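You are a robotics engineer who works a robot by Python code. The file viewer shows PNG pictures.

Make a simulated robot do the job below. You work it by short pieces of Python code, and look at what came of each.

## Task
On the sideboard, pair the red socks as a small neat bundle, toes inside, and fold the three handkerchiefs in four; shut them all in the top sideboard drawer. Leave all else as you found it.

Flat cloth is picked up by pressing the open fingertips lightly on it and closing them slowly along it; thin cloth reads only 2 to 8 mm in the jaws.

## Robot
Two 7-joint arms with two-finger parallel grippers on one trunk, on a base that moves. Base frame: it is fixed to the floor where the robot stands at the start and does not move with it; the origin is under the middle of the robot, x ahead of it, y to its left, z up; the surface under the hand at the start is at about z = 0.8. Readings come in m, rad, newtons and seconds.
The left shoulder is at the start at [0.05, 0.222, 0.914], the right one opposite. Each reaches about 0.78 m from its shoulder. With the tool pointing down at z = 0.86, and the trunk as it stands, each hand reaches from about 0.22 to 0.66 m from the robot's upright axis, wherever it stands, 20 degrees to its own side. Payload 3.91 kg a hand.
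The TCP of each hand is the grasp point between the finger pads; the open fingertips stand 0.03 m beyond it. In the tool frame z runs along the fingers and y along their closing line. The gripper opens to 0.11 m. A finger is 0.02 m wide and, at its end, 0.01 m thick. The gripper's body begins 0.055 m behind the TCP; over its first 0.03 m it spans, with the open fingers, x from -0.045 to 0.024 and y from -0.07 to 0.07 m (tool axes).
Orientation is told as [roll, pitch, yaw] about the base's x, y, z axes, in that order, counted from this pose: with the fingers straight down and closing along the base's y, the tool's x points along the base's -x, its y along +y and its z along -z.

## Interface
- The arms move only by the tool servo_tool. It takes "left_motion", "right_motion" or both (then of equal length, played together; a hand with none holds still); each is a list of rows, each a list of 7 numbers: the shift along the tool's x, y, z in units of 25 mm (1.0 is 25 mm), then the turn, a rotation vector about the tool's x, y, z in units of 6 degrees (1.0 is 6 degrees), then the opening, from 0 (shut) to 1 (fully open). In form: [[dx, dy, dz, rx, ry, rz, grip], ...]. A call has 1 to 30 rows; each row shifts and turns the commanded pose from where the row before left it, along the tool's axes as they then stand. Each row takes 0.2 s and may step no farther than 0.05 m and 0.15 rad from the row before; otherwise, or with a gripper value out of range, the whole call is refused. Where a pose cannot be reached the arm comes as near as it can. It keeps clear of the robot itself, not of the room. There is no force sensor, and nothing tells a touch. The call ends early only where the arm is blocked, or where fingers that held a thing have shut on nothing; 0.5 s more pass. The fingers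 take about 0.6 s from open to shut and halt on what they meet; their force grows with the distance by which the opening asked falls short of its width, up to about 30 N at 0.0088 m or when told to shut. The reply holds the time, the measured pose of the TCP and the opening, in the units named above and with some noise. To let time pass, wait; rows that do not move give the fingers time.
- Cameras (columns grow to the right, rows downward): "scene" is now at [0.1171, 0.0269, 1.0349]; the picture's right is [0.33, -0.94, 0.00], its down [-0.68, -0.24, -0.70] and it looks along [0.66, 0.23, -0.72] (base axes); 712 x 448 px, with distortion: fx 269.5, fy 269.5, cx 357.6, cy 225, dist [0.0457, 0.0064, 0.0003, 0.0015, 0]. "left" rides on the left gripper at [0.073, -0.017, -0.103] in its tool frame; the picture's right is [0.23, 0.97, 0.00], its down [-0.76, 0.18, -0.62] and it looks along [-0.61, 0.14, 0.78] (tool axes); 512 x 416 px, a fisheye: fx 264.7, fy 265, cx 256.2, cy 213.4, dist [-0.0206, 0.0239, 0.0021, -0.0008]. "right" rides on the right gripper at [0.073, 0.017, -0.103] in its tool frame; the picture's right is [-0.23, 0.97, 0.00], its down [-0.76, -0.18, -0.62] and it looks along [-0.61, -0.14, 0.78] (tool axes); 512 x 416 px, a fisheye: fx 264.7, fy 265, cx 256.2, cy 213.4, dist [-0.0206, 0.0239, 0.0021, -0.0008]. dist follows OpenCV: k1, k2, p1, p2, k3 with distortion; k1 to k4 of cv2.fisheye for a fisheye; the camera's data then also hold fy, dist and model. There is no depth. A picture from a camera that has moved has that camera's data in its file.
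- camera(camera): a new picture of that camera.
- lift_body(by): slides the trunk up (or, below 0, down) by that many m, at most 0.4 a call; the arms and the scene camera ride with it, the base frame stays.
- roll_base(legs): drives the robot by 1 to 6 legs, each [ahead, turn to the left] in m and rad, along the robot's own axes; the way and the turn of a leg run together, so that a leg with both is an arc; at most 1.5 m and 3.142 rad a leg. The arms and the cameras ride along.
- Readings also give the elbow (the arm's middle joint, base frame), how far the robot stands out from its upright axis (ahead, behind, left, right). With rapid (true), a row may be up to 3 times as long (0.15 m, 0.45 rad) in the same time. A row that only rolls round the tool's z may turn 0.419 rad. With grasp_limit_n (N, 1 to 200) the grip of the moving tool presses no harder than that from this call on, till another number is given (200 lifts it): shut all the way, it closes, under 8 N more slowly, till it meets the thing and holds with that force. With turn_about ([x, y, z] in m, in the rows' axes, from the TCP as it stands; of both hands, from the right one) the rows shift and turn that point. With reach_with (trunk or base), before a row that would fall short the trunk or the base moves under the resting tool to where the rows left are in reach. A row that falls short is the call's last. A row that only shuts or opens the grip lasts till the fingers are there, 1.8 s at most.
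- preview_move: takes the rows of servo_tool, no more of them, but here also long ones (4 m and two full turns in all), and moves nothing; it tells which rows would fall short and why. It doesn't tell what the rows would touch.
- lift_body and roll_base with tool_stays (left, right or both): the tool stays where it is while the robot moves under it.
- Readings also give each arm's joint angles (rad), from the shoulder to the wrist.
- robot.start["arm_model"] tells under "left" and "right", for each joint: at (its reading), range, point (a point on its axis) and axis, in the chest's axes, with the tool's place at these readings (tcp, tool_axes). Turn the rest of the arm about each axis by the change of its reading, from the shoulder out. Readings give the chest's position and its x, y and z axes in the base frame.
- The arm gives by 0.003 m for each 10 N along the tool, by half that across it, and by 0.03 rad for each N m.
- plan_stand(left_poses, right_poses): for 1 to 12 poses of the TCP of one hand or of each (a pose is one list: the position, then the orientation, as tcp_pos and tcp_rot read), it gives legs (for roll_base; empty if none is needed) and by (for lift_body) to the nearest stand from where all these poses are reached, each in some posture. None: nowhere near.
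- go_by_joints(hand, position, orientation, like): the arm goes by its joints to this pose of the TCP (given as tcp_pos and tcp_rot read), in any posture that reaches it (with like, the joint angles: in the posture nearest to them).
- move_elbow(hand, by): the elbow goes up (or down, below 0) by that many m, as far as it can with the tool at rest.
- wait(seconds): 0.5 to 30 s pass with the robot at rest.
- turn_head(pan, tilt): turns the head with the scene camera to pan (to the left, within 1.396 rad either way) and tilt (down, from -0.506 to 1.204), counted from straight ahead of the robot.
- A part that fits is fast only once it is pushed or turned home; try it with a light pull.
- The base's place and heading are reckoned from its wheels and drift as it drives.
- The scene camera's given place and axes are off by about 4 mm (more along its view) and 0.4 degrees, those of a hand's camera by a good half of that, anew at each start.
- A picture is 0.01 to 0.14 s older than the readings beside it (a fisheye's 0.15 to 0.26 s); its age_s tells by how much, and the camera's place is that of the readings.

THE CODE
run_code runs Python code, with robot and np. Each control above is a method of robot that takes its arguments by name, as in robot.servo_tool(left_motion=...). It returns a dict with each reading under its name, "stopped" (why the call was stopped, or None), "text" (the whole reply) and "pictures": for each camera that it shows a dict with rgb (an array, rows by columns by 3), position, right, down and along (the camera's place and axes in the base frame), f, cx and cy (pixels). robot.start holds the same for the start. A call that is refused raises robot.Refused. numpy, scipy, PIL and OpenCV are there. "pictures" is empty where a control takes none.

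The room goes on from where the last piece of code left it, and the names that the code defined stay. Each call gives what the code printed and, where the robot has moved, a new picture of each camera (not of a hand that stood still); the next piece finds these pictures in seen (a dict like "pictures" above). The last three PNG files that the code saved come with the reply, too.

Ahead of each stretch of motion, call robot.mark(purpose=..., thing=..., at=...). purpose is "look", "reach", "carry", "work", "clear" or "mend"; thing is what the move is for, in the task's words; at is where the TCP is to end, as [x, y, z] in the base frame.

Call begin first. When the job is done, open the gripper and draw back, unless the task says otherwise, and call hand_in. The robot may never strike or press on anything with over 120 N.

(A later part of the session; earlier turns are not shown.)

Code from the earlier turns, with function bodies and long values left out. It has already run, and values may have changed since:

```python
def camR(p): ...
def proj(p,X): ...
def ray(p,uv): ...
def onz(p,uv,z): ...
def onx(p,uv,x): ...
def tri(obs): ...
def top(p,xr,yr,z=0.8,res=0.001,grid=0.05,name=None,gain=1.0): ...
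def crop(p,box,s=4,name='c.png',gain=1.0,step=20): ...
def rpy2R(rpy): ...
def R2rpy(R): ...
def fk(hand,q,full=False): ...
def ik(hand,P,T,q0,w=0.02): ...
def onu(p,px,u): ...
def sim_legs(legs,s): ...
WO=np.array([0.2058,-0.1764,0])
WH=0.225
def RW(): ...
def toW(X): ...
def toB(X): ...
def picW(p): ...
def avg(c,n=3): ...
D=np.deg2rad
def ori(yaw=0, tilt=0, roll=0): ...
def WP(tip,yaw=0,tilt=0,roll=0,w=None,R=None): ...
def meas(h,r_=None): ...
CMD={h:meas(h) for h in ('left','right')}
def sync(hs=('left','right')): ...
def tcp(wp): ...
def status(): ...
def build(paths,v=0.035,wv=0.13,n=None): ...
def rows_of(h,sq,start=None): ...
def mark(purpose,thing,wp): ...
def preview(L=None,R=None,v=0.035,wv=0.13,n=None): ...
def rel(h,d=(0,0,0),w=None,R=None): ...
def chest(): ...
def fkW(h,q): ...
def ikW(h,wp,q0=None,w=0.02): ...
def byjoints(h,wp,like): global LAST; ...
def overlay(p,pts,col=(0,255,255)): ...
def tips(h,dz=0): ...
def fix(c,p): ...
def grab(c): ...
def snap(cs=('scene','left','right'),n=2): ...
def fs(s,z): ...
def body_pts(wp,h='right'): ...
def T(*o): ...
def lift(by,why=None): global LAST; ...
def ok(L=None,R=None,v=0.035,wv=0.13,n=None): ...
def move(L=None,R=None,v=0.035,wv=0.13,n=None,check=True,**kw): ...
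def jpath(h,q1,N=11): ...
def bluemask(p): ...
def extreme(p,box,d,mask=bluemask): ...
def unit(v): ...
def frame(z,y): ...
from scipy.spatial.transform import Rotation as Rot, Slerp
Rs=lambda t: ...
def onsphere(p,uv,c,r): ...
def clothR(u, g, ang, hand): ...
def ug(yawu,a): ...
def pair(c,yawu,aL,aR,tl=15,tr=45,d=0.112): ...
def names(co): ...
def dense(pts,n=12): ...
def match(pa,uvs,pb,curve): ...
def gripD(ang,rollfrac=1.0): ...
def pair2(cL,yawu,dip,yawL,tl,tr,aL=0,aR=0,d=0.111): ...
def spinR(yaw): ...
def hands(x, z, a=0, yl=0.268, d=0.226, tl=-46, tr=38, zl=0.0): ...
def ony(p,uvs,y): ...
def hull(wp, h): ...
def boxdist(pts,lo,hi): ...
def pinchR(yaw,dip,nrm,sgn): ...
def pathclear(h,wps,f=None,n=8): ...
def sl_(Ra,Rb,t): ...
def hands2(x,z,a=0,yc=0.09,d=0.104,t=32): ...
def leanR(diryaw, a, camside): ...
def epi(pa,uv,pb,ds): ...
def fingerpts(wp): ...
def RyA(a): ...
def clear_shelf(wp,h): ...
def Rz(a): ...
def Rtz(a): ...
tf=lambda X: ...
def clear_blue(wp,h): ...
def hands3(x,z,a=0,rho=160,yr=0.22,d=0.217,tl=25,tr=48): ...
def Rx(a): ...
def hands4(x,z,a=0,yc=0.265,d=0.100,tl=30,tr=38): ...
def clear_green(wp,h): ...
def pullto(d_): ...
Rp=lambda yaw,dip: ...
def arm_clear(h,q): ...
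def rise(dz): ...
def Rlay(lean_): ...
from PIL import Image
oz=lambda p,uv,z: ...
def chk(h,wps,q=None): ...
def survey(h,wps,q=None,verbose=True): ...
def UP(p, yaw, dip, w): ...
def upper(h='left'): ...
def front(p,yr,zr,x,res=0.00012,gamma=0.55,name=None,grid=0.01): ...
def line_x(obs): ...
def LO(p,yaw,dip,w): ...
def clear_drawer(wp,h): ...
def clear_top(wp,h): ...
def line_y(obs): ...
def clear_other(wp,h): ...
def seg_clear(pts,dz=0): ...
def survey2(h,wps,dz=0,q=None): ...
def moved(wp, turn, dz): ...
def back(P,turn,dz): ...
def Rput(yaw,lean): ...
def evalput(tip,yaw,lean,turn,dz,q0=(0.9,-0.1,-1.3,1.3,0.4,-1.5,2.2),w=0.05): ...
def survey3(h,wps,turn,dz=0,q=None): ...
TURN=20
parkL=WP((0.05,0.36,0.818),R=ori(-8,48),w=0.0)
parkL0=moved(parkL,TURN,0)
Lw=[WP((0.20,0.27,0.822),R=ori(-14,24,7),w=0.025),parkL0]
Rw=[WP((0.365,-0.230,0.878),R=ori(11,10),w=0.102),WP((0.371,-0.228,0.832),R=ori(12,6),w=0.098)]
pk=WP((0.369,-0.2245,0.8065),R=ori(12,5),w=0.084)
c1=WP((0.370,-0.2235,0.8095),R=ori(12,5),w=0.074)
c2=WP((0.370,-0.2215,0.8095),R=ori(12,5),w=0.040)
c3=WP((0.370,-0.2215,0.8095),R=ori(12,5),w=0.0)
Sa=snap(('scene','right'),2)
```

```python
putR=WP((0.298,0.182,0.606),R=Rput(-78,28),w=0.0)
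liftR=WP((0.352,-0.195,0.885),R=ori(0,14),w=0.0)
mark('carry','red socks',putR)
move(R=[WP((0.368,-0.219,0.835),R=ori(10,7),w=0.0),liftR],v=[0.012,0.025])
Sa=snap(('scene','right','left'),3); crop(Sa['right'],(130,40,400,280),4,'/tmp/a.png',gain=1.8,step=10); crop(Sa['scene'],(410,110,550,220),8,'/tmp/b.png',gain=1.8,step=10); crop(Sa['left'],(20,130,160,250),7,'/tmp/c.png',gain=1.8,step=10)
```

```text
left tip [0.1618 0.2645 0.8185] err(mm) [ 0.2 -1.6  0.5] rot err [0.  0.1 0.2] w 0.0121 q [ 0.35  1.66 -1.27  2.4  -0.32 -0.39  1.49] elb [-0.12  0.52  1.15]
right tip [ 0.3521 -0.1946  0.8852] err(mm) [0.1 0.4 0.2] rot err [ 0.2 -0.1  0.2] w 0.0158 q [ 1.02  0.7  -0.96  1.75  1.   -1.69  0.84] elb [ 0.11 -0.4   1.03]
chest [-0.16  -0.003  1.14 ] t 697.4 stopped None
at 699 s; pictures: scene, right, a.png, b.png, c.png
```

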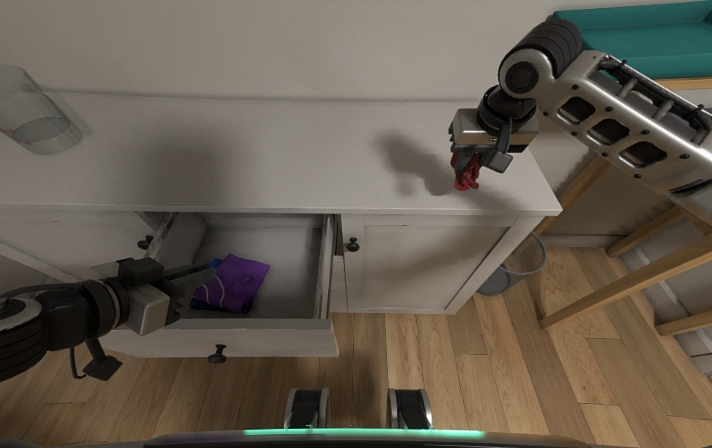

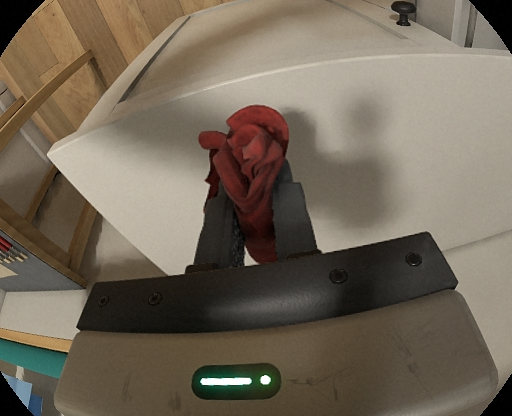

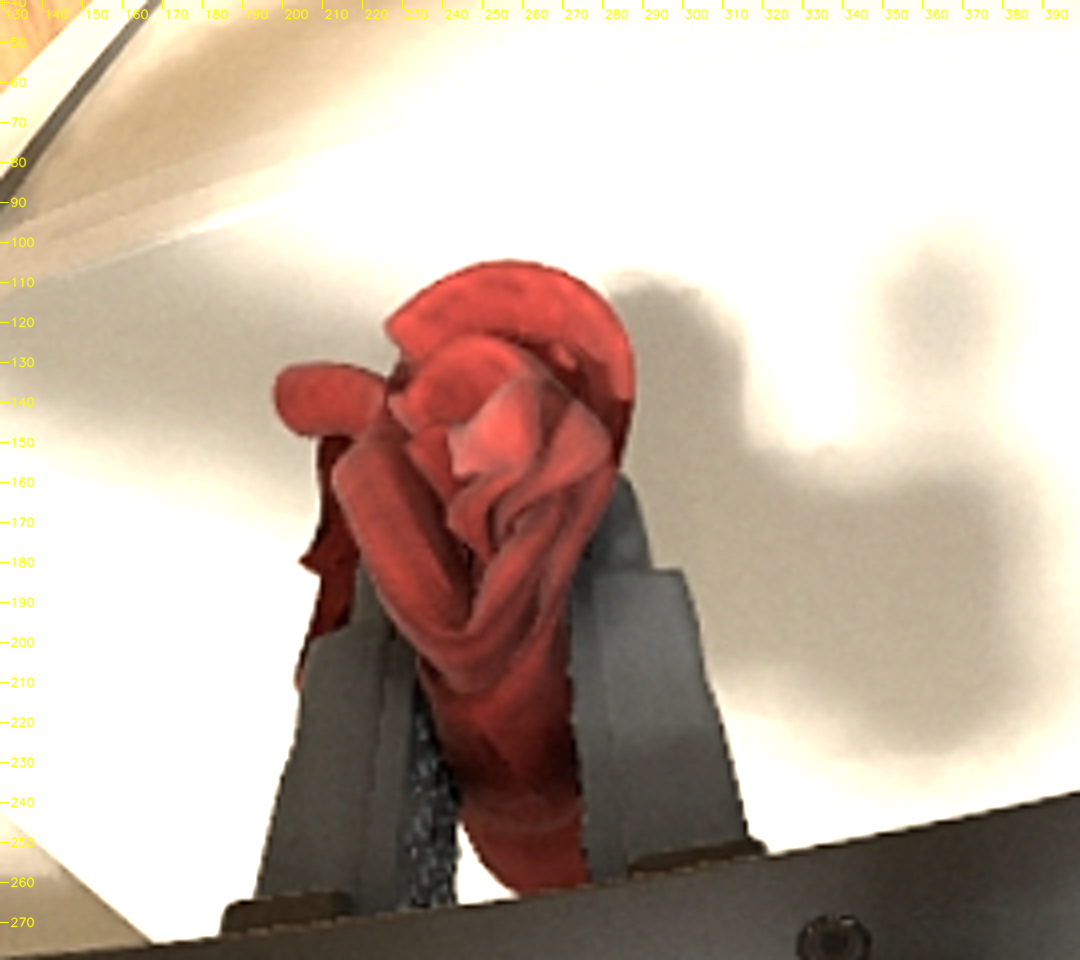

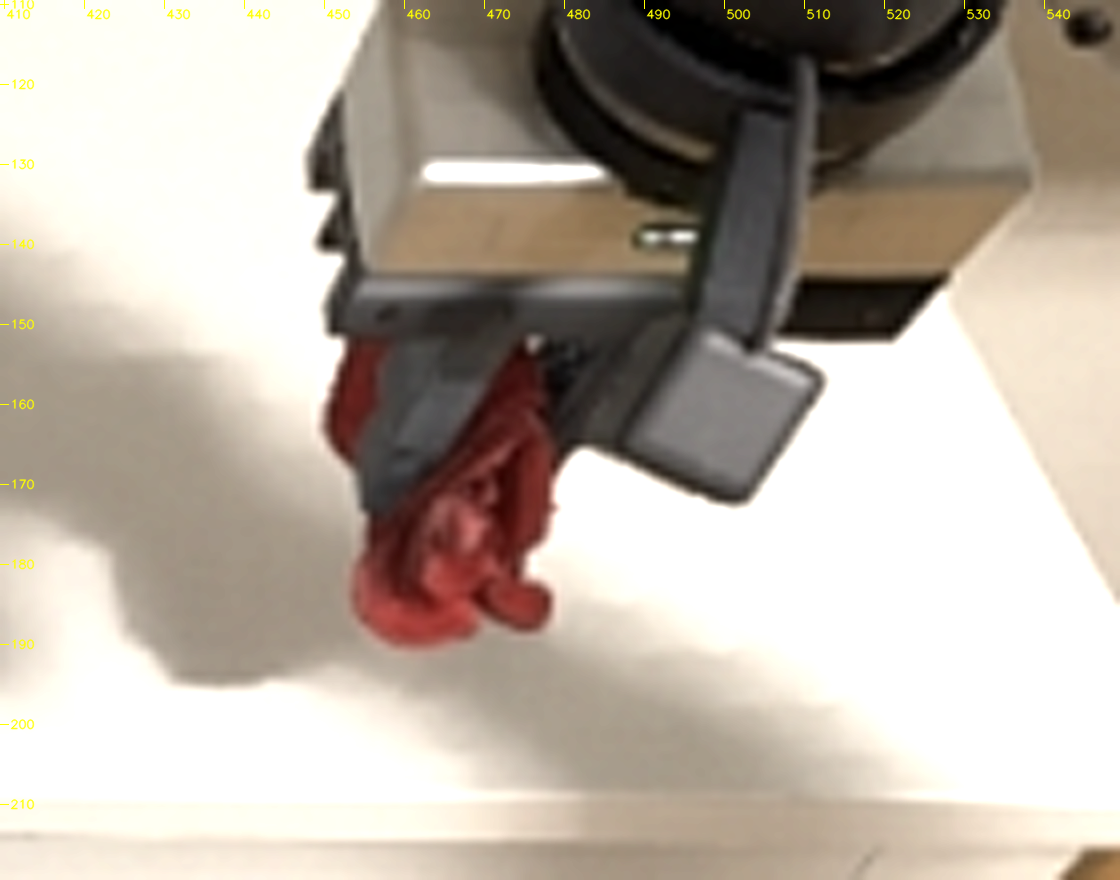

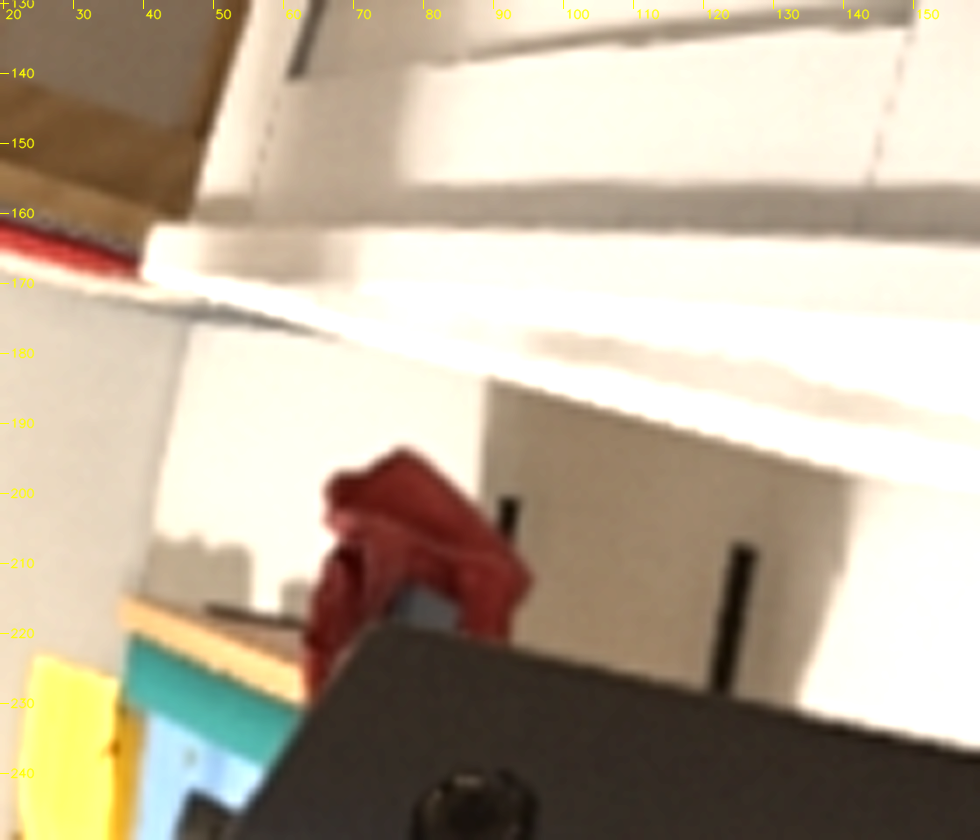

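```python
Sref=Sa['scene']
LAST=robot.roll_base(legs=[[0.0,D(TURN)]])
print(LAST['stopped'],LAST['robot x, y, heading'])
sync(['left','right']); CMD['right']['w']=0.0; CMD['left']['w']=0.012
status()
Sa=snap(('scene','right','left'),3)
a=top(Sref,(0.0,0.45),(-0.05,0.6),z=0.765,res=0.0007,gain=1.6); b=top(Sa['scene'],(0.0,0.45),(-0.05,0.6),z=0.765,res=0.0007,gain=1.6)
Image.fromarray(np.vstack([a,b])).save('/tmp/a.png')
```

```text
None [0.0482, -0.212, 0.614]
left tip [0.0452 0.3624 0.8186] err(mm) [0. 0. 0.] rot err [0. 0. 0.] w 0.0121 q [ 0.35  1.66 -1.27  2.4  -0.32 -0.39  1.49] elb [-0.31  0.5   1.15]
right tip [0.3879 0.0017 0.8847] err(mm) [0. 0. 0.] rot err [0. 0. 0.] w 0.0158 q [ 1.02  0.7  -0.96  1.74  1.   -1.69  0.84] elb [ 0.23 -0.28  1.03]
chest [-0.16  -0.003  1.14 ] t 700.4 stopped None
at 701 s; pictures: scene, right, left, a.png
```

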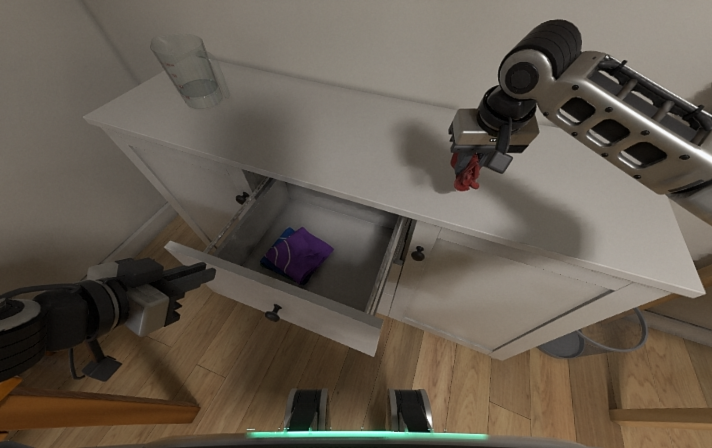

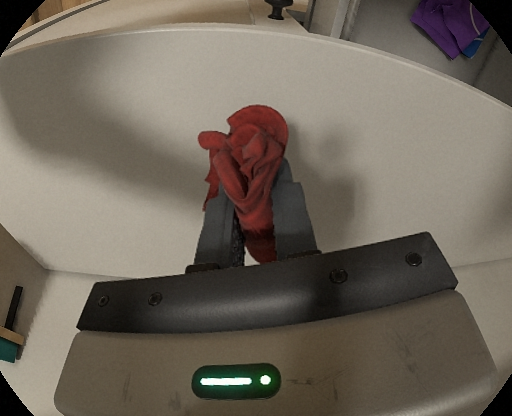

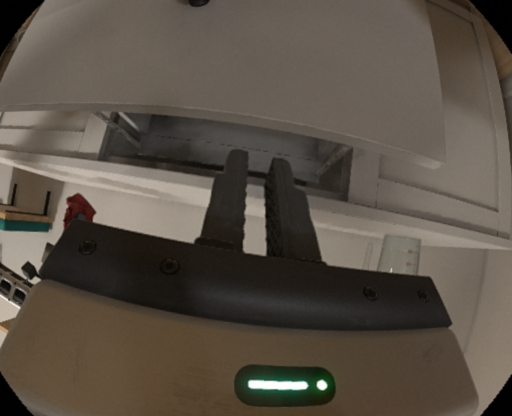

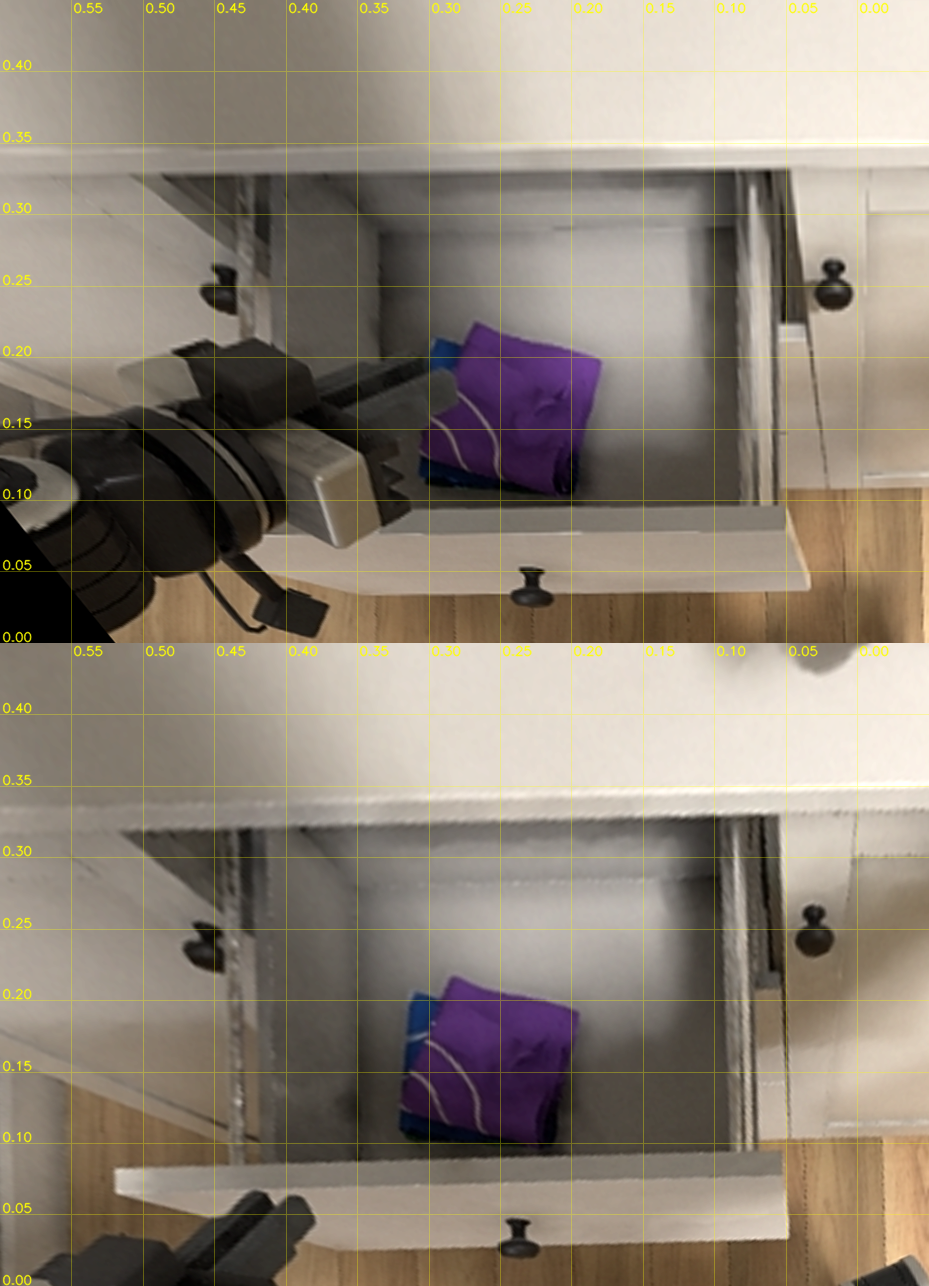

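```python
print(WO,WH)
crop(Sa['scene'],(0,220,300,448),4,'/tmp/a.png',gain=2.0)
print('foot',oz(Sa['scene'],(196,413),0.0),Sa['scene']['position'])
for z in (0.3,0.45,0.6,0.75): print(z,oz(Sa['scene'],(15,405),z).round(3),oz(Sa['scene'],(18,380),z).round(3))
b=top(Sa['right'],(0.28,0.38),(-0.35,0.35),z=0.80,res=0.0005,grid=0.02,gain=1.3); c=top(Sa['scene'],(0.28,0.38),(-0.35,0.35),z=0.80,res=0.0005,grid=0.02,gain=1.3); d=top(Sref,(0.28,0.38),(-0.35,0.35),z=0.80,res=0.0005,grid=0.02,gain=1.3)
Image.fromarray(np.vstack([b,c,d])).save('/tmp/b.png')
```

```text
[ 0.2058 -0.1764  0.    ] 0.225
foot [-0.24671473  0.60987184  0.        ] [-0.05460008  0.03978443  1.2493    ]
0.3 [-0.348  0.942  0.3  ] [-0.307  0.999  0.3  ]
0.45 [-0.302  0.799  0.45 ] [-0.268  0.847  0.45 ]
0.6 [-0.255  0.657  0.6  ] [-0.228  0.696  0.6  ]
0.75 [-0.209  0.514  0.75 ] [-0.188  0.544  0.75 ]
at 701 s; pictures: a.png, b.png
```

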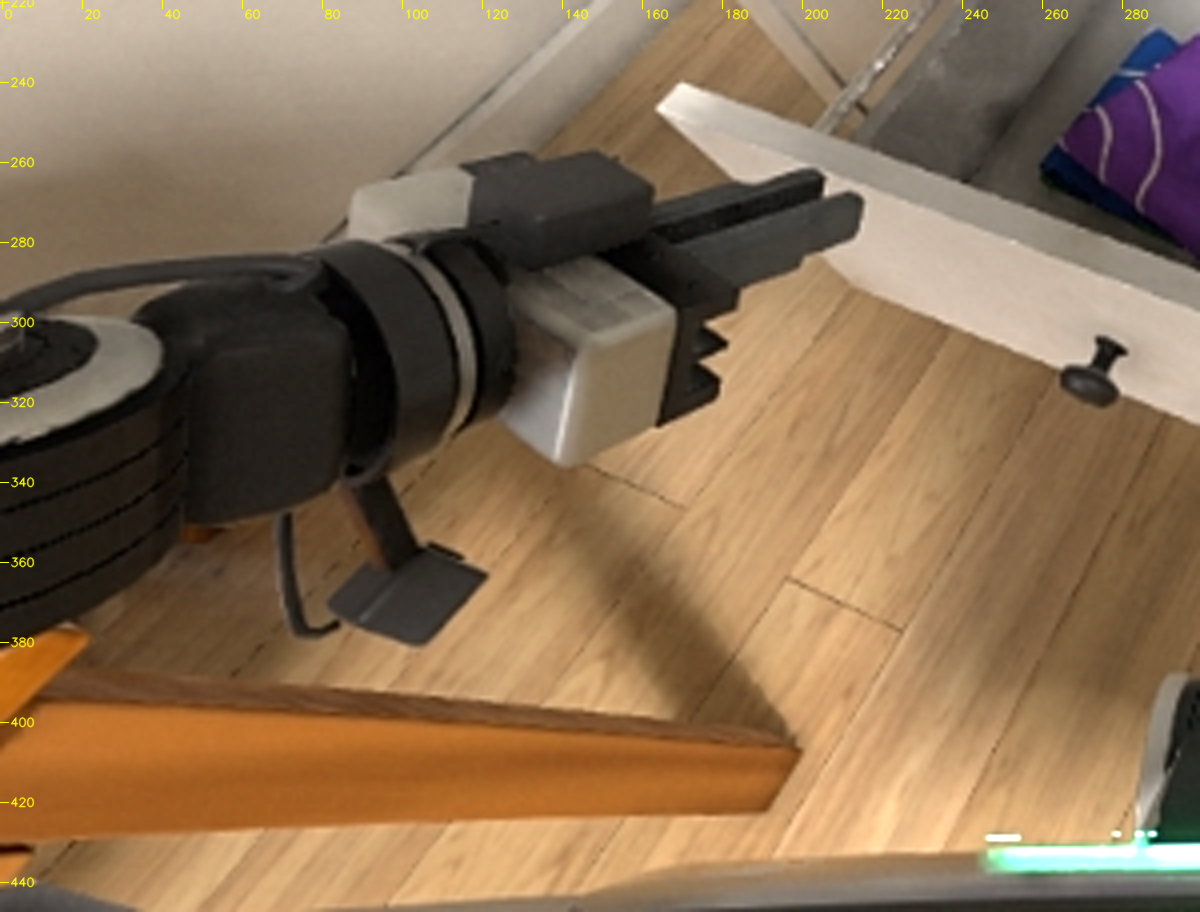

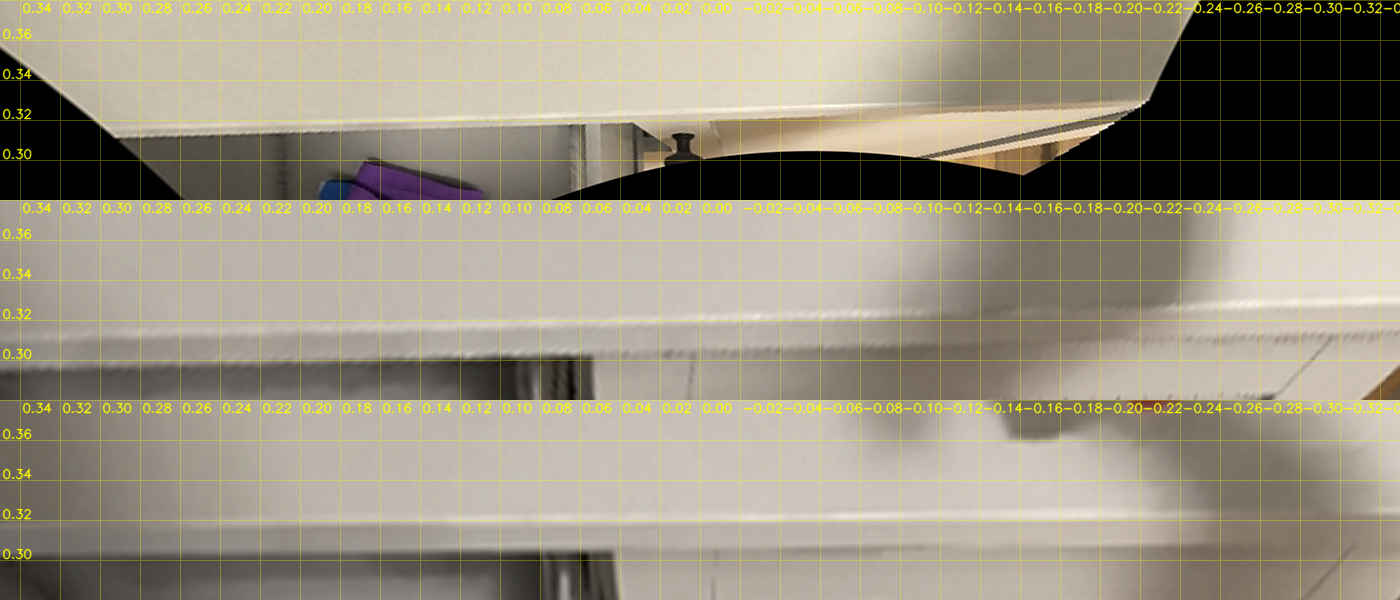

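```python
dlt=D(1.18); a_=np.array([*LAST['robot x, y, heading'][:2],0.0]); Rd=Rot.from_euler('z',dlt).as_matrix()
WO=a_+Rd@(WO-a_); WH=WH+dlt
sync(['left','right']); status()
c0,Rc0=chest()
Sa=snap(('scene','right'),3)
b=top(Sa['right'],(0.28,0.38),(-0.35,0.35),z=0.80,res=0.0005,grid=0.02,gain=1.3); c=top(Sa['scene'],(0.28,0.38),(-0.35,0.35),z=0.80,res=0.0005,grid=0.02,gain=1.3); d=top(Sref,(0.28,0.38),(-0.35,0.35),z=0.80,res=0.0005,grid=0.02,gain=1.3)
Image.fromarray(np.vstack([b,c,d])).save('/tmp/b.png')
carR=[WP((0.30,0.105,0.872),R=Rput(-35,13),w=0.0),WP((0.266,0.172,0.805),R=Rput(-78,23),w=0.0),WP((0.272,0.182,0.715),R=Rput(-78,26),w=0.0)]
putRs=[WP((0.305,0.184,0.640),R=Rput(-78,27),w=0.0),WP((0.296,0.182,0.606),R=Rput(-78,28),w=0.0)]
survey3('right',carR+putRs,0); print(pathclear('right',carR+putRs,clear_drawer),pathclear('right',carR+putRs,clear_top),pathclear('right',carR+putRs,clear_other)); print(ok(R=carR+putRs))
```

```text
left tip [0.0527 0.3581 0.8186] err(mm) [0. 0. 0.] rot err [0. 0. 0.] w 0.0121 q [ 0.35  1.66 -1.27  2.4  -0.32 -0.39  1.49] elb [-0.3   0.5   1.15]
right tip [ 0.3878 -0.0097  0.8847] err(mm) [0. 0. 0.] rot err [0. 0. 0.] w 0.0158 q [ 1.02  0.7  -0.96  1.74  1.   -1.69  0.84] elb [ 0.23 -0.29  1.03]
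chest [-0.16  -0.003  1.14 ] t 700.4 stopped None
[0.3   0.105 0.872] q [ 0.86  0.33 -0.84  1.77  0.83 -1.84  1.96] res [0.     0.0001] arm 0.145 drawer 0.12 top 0.073 minz 0.87 el [ 0.21 -0.19  0.96]
[0.266 0.172 0.805] q [ 0.69  0.05 -1.    1.64  0.24 -1.81  2.74] res [0.     0.0001] arm 0.144 drawer 0.093 top 0.046 minz 0.801 el [ 0.15 -0.12  0.92]
[0.272 0.182 0.715] q [ 0.61  0.04 -1.1   1.42  0.13 -1.52  2.79] res [0. 0.] arm 0.092 drawer 0.037 top 0.027 minz 0.711 el [ 0.13 -0.12  0.9 ]
[0.305 0.184 0.64 ] q [ 0.61 -0.02 -1.12  1.05  0.1  -1.21  2.79] res [0. 0.] arm 0.048 drawer 0.018 top -0.0 minz 0.635 el [ 0.12 -0.11  0.9 ]
[0.296 0.182 0.606] q [ 0.58 -0.06 -1.15  0.94  0.04 -1.1   2.84] res [0. 0.] arm 0.02 drawer 0.013 top 0.015 minz 0.601 el [ 0.11 -0.1   0.9 ]
[0.1201, 0.0912, 0.0368, 0.0182, 0.0135] [0.0722, 0.0437, 0.0273, -0.0015, 0.004] [0.2627, 0.18, 0.1499, 0.1512, 0.1699]
True
at 701 s; pictures: scene, b.png
```

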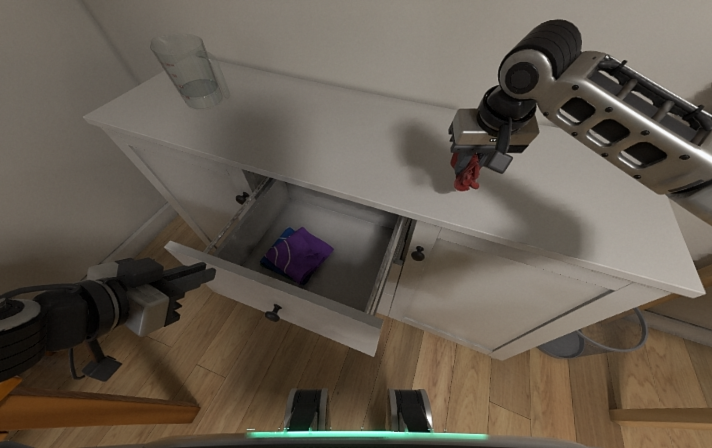

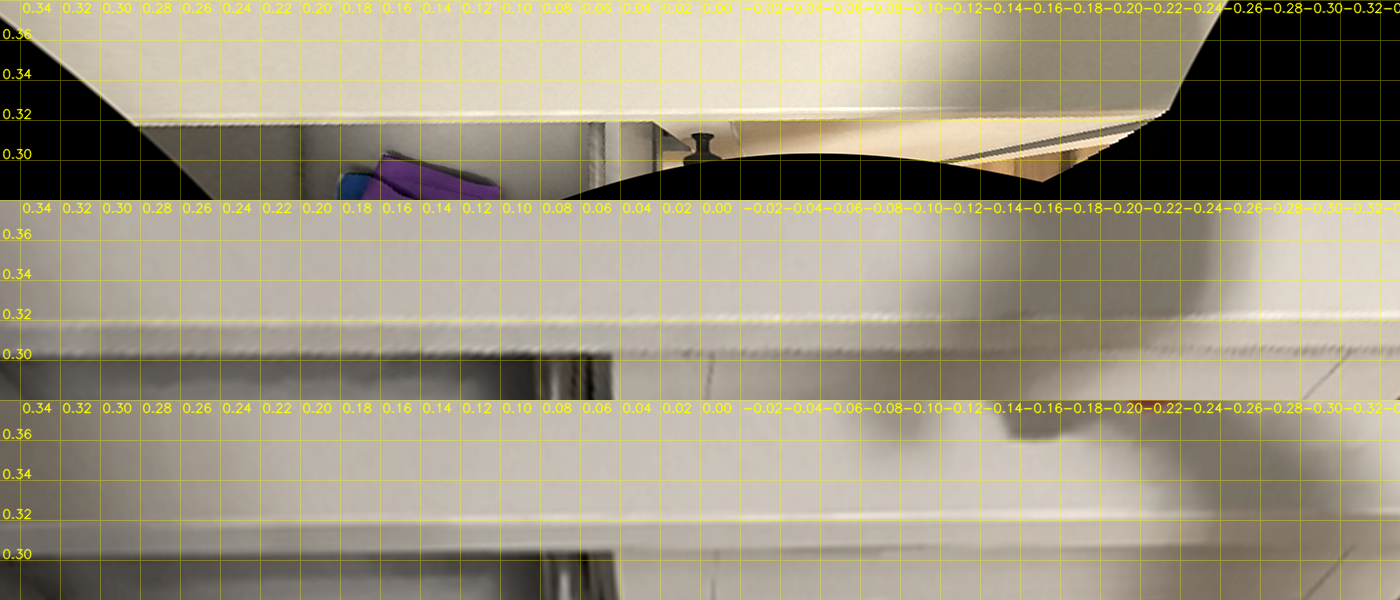

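```python
move(R=carR,v=[0.035,0.03,0.022],wv=0.14)
print(seg_clear(fkW('right',np.array(LAST['right_joint angles']))[2]))
Sa=snap(('scene','right','left'),3); crop(Sa['right'],(110,20,400,280),4,'/tmp/a.png',gain=2.4,step=10); crop(Sa['scene'],(230,170,450,340),6,'/tmp/b.png',gain=1.9,step=10)
```

```text
left tip [0.0523 0.3581 0.8186] err(mm) [-0.3 -0.   0. ] rot err [0. 0. 0.] w 0.0121 q [ 0.35  1.66 -1.27  2.4  -0.32 -0.39  1.49] elb [-0.3   0.5   1.15]
right tip [0.2717 0.1821 0.7147] err(mm) [-0.3  0.1 -0.3] rot err [ 0.  -0.   0.1] w 0.0148 q [ 0.56  0.01 -1.03  1.42  0.06 -1.52  2.74] elb [ 0.12 -0.12  0.89]
chest [-0.16  -0.003  1.141] t 704.8 stopped None
0.086
at 706 s; pictures: scene, right, a.png, b.png
```

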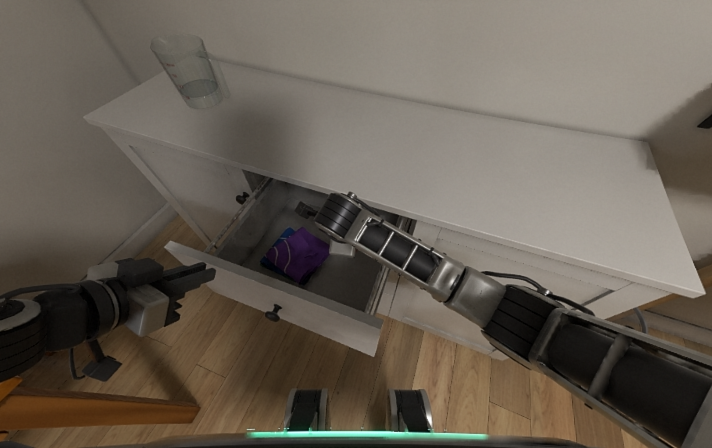

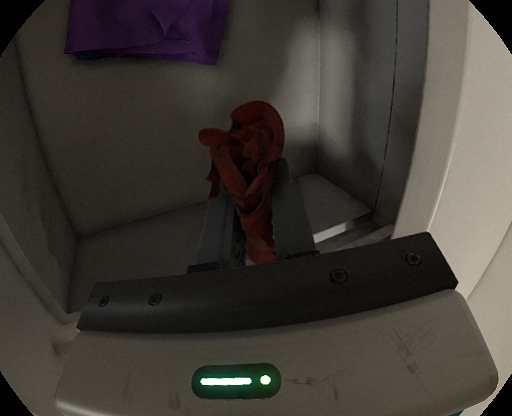

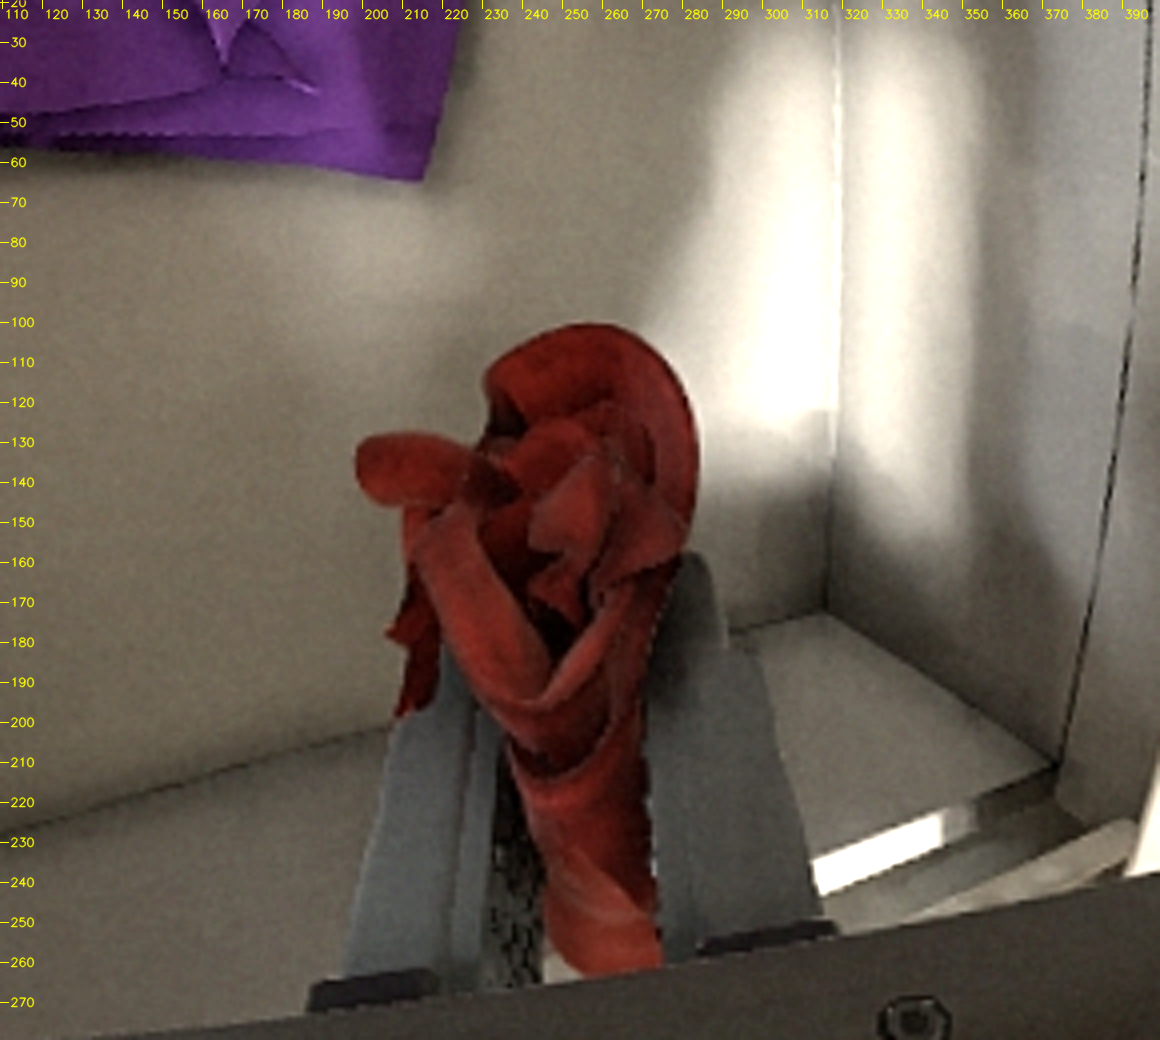

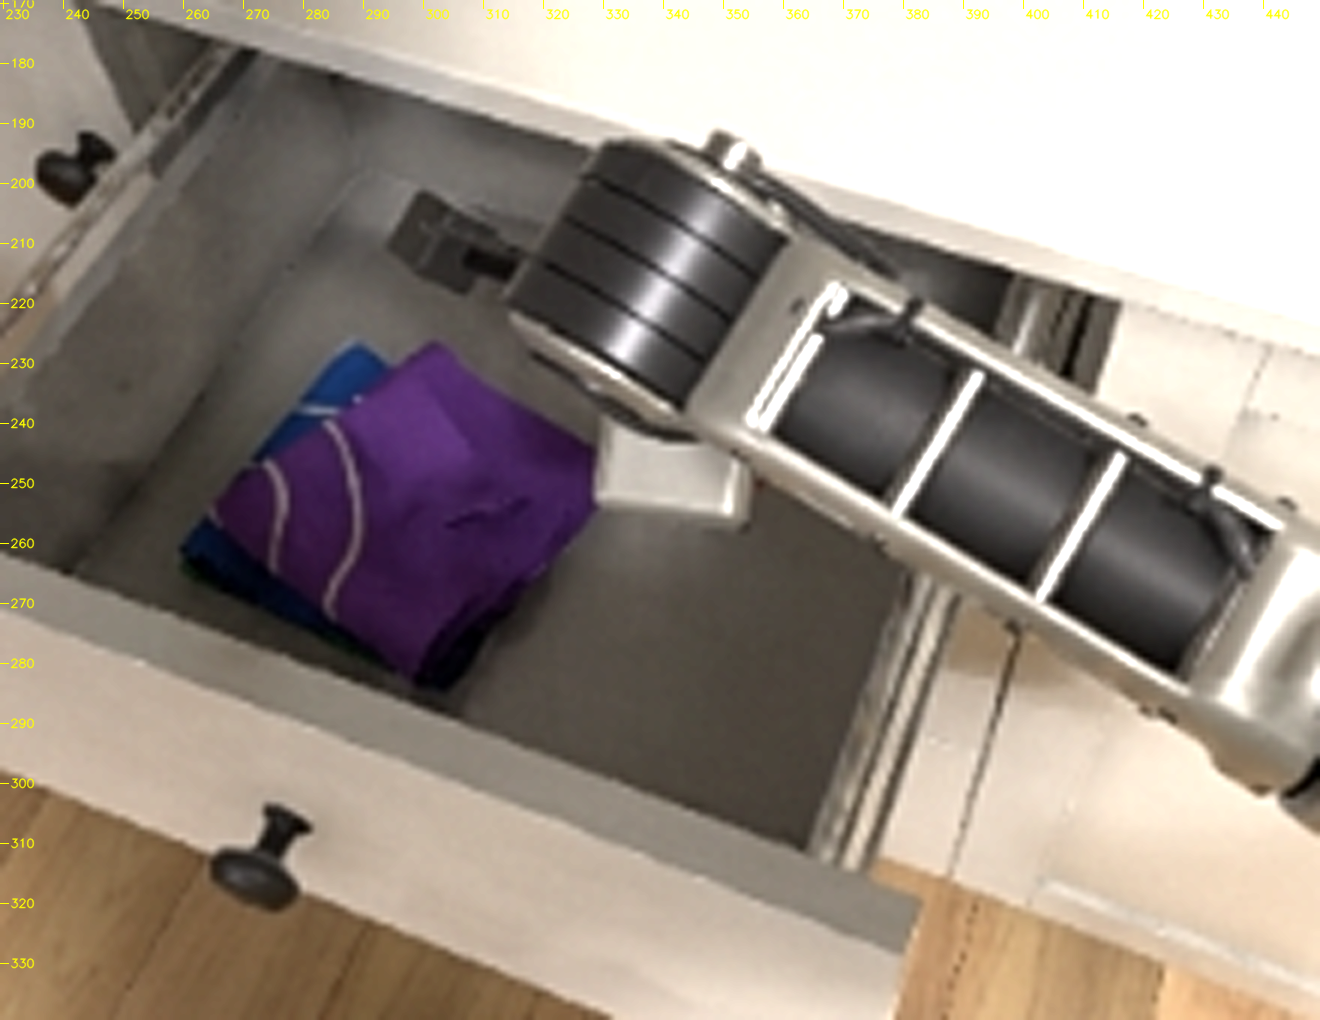

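```python
putRs=[WP((0.282,0.185,0.655),R=Rput(-79,28),w=0.0),WP((0.296,0.185,0.620),R=Rput(-79,30),w=0.0),WP((0.286,0.184,0.606),R=Rput(-79,29),w=0.0),WP((0.277,0.183,0.599),R=Rput(-79,27),w=0.0)]
survey3('right',putRs,0); cd,ct=pathclear('right',putRs,clear_drawer),pathclear('right',putRs,clear_top); print(cd,ct)
assert min(cd)>0.008 and min(ct)>0.008
move(R=putRs[:2],v=[0.02,0.013],quiet=True)
cl=seg_clear(fkW('right',np.array(LAST['right_joint angles']))[2]); print(cl)
if cl>0.012:
    move(R=putRs[2:],v=0.007)
print(seg_clear(fkW('right',np.array(LAST['right_joint angles']))[2]))
Sa=snap(('scene','right'),3); crop(Sa['right'],(110,20,400,280),4,'/tmp/a.png',gain=2.6,step=10); crop(Sa['scene'],(230,170,450,340),6,'/tmp/b.png',gain=1.9,step=10)
```

```text
[0.282 0.185 0.655] q [ 0.54 -0.03 -1.07  1.18 -0.01 -1.31  2.8 ] res [0. 0.] arm 0.052 drawer 0.022 top 0.015 minz 0.65 el [ 0.11 -0.11  0.89]
[0.296 0.185 0.62 ] q [ 0.54 -0.07 -1.09  0.99 -0.05 -1.14  2.84] res [0. 0.] arm 0.027 drawer 0.018 top 0.02 minz 0.615 el [ 0.1  -0.1   0.89]
[0.286 0.184 0.606] q [ 0.53 -0.08 -1.1   0.96 -0.05 -1.12  2.85] res [0. 0.] arm 0.018 drawer 0.017 top 0.028 minz 0.601 el [ 0.1  -0.1   0.89]
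[0.277 0.183 0.599] q [ 0.52 -0.09 -1.09  0.94 -0.03 -1.12  2.84] res [0. 0.] arm 0.015 drawer 0.017 top 0.033 minz 0.594 el [ 0.1  -0.1   0.89]
[0.0223, 0.0179, 0.0172, 0.0168] [0.0117, 0.0179, 0.0206, 0.0284]
0.026
left tip [0.0523 0.3583 0.8186] err(mm) [-0.4  0.2 -0. ] rot err [ 0.1 -0.   0.1] w 0.0121 q [ 0.35  1.66 -1.27  2.4  -0.32 -0.39  1.49] elb [-0.3   0.5   1.15]
right tip [0.2762 0.1825 0.5989] err(mm) [-0.8 -0.5 -0.1] rot err [ 0.1 -0.3  0.1] w 0.0148 q [ 0.46 -0.12 -0.96  0.95 -0.14 -1.11  2.76] elb [ 0.08 -0.09  0.88]
chest [-0.16  -0.003  1.141] t 711.5 stopped None
0.012
at 712 s; pictures: scene, right, a.png, b.png
```

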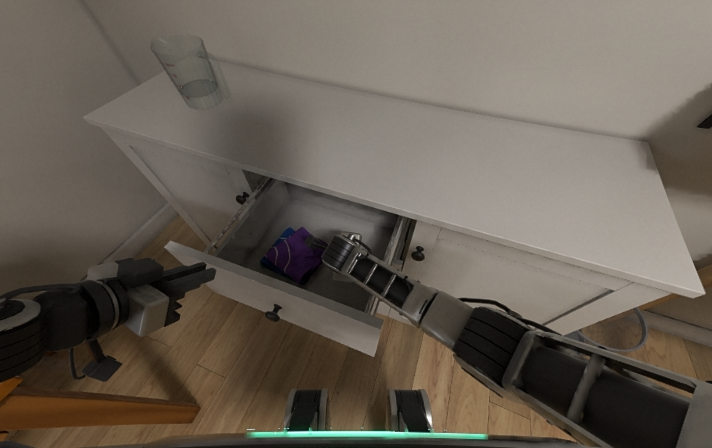

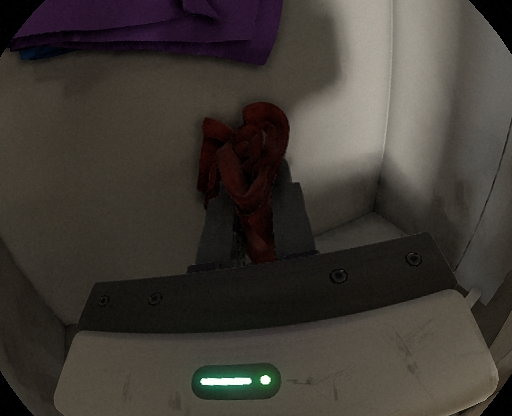

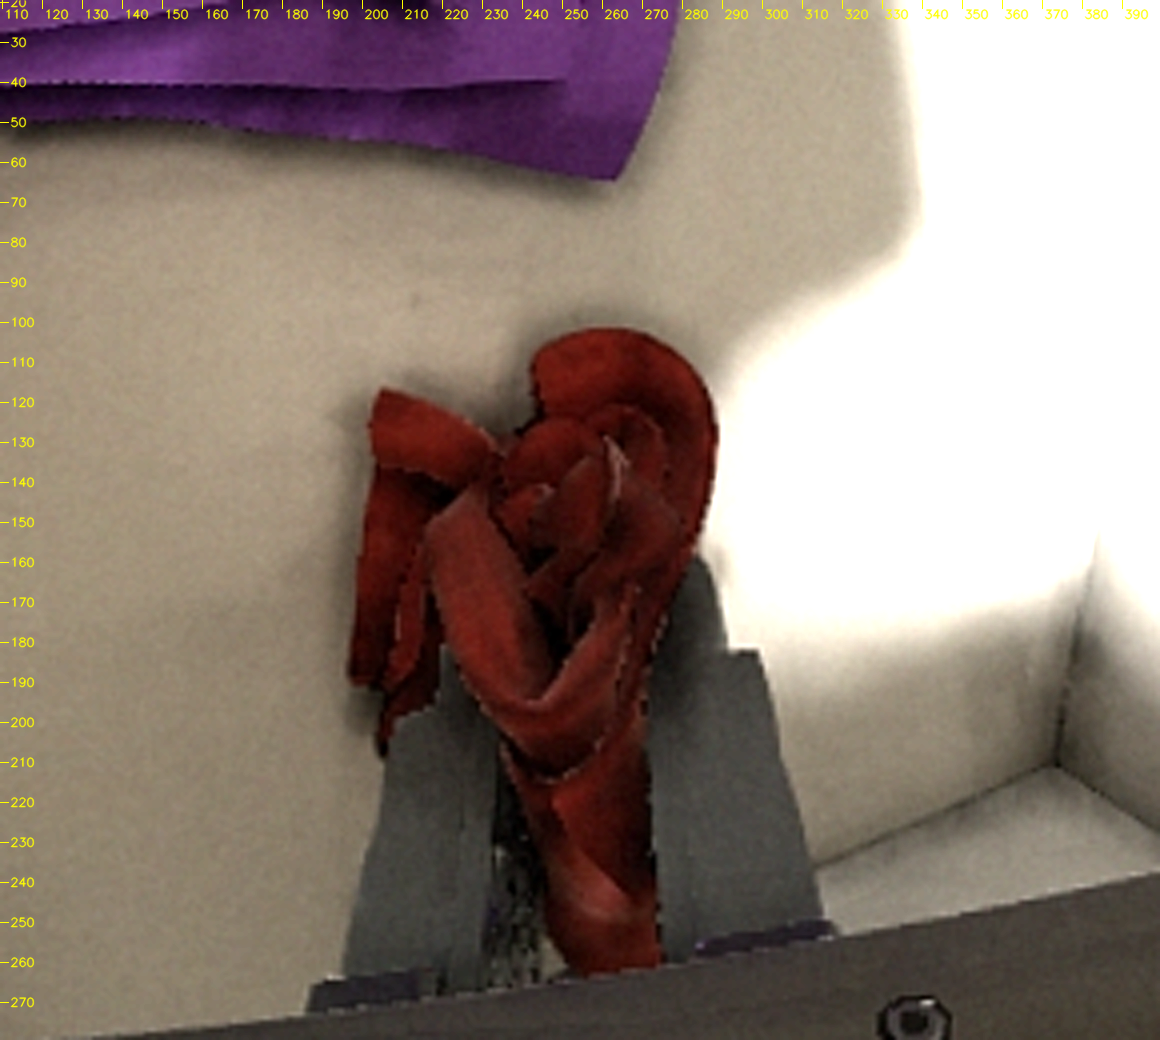

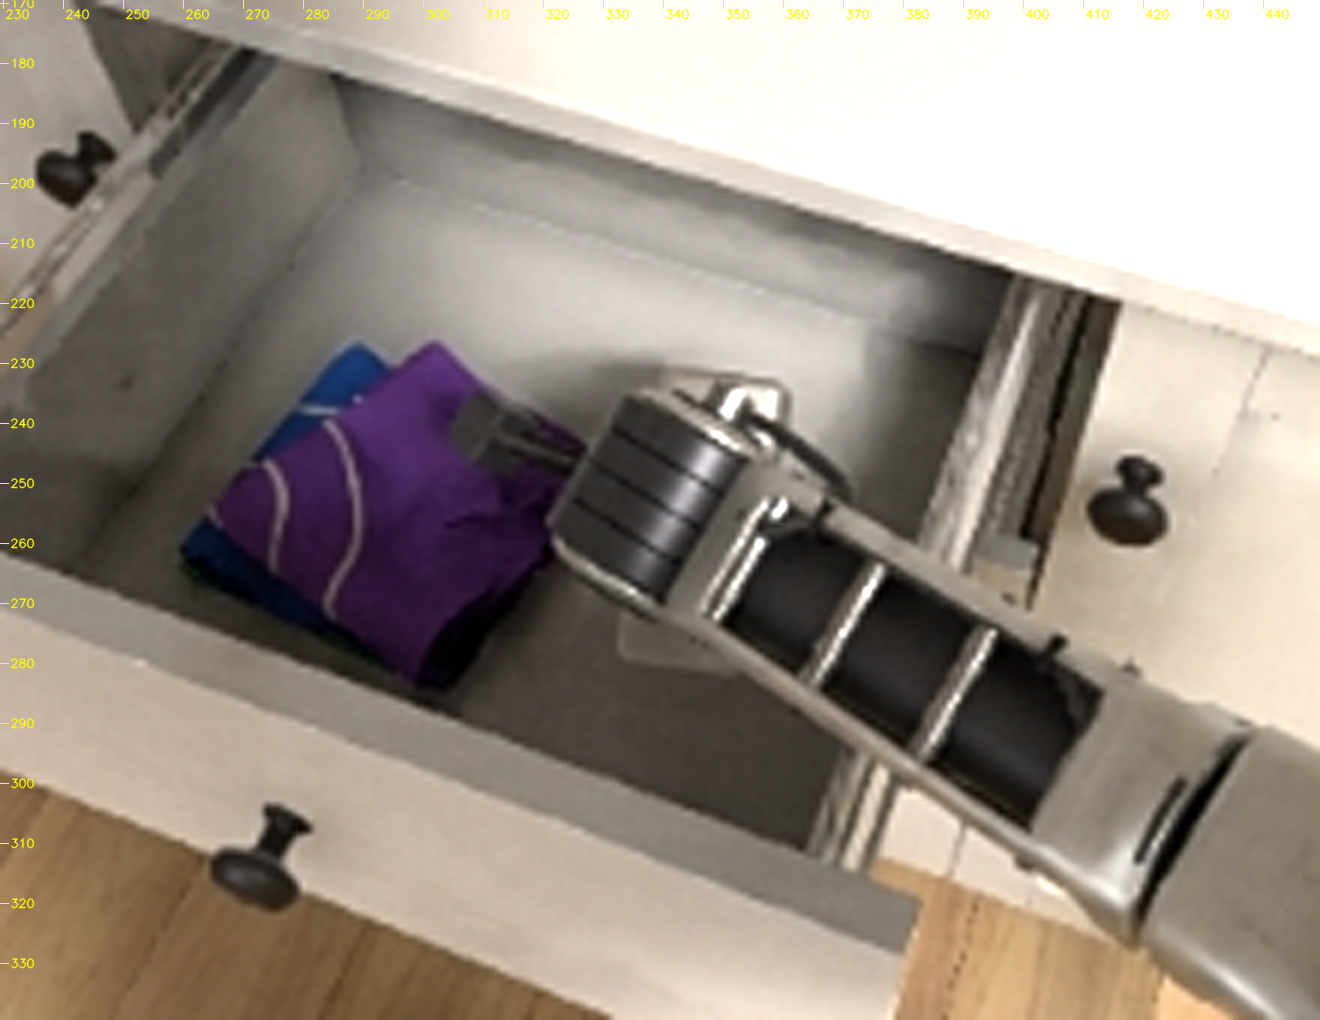

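```python
opR=[WP((0.273,0.182,0.602),R=Rput(-79,26.5),w=0.035),WP((0.263,0.180,0.614),R=Rput(-79,26),w=0.075)]
outR=[WP((0.243,0.177,0.655),R=Rput(-79,25),w=0.085),WP((0.228,0.165,0.74),R=Rput(-75,20),w=0.085)]
survey3('right',opR+outR,0); cd,ct=pathclear('right',opR+outR,clear_drawer),pathclear('right',opR+outR,clear_top); print(cd,ct)
assert min(cd)>0.006 and min(ct)>0.008
mark('clear','red socks',outR[-1])
CMD['right']['w']=0.013
move(R=opR,n=[2,3],grasp_limit_n=200)
print(seg_clear(fkW('right',np.array(LAST['right_joint angles']))[2]))
Sa=snap(('right',),3); crop(Sa['right'],(110,20,400,280),4,'/tmp/a.png',gain=2.6,step=10)
```

```text
[0.273 0.182 0.602] q [ 0.45 -0.12 -0.96  0.97 -0.13 -1.14  2.75] res [0. 0.] arm 0.014 drawer 0.016 top 0.036 minz 0.59 el [ 0.08 -0.1   0.88]
[0.263 0.18  0.614] q [ 0.43 -0.09 -0.96  1.07 -0.12 -1.21  2.74] res [0. 0.] arm 0.016 drawer 0.014 top 0.035 minz 0.593 el [ 0.07 -0.1   0.88]
[0.243 0.177 0.655] q [ 0.39 -0.06 -0.96  1.3  -0.11 -1.39  2.72] res [0. 0.] arm 0.037 drawer 0.014 top 0.046 minz 0.633 el [ 0.07 -0.12  0.87]
[0.228 0.165 0.74 ] q [ 0.43 -0.02 -0.9   1.62  0.03 -1.71  2.58] res [0. 0.] arm 0.091 drawer 0.037 top 0.047 minz 0.722 el [ 0.08 -0.13  0.88]
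[0.016, 0.0141, 0.0138, 0.0132] [0.0335, 0.0266, 0.0332, 0.0444]
left tip [0.0524 0.3583 0.8186] err(mm) [-0.3  0.2  0. ] rot err [0. 0. 0.] w 0.0121 q [ 0.35  1.66 -1.27  2.4  -0.32 -0.39  1.49] elb [-0.3   0.5   1.15]
right tip [0.2622 0.1798 0.6142] err(mm) [-0.8 -0.2  0.2] rot err [-0.2 -0.   0.2] w 0.0749 q [ 0.42 -0.1  -0.96  1.08 -0.13 -1.21  2.74] elb [ 0.07 -0.1   0.88]
chest [-0.16  -0.003  1.141] t 713.0 stopped None
0.016
at 713 s; pictures: scene, right, a.png
```

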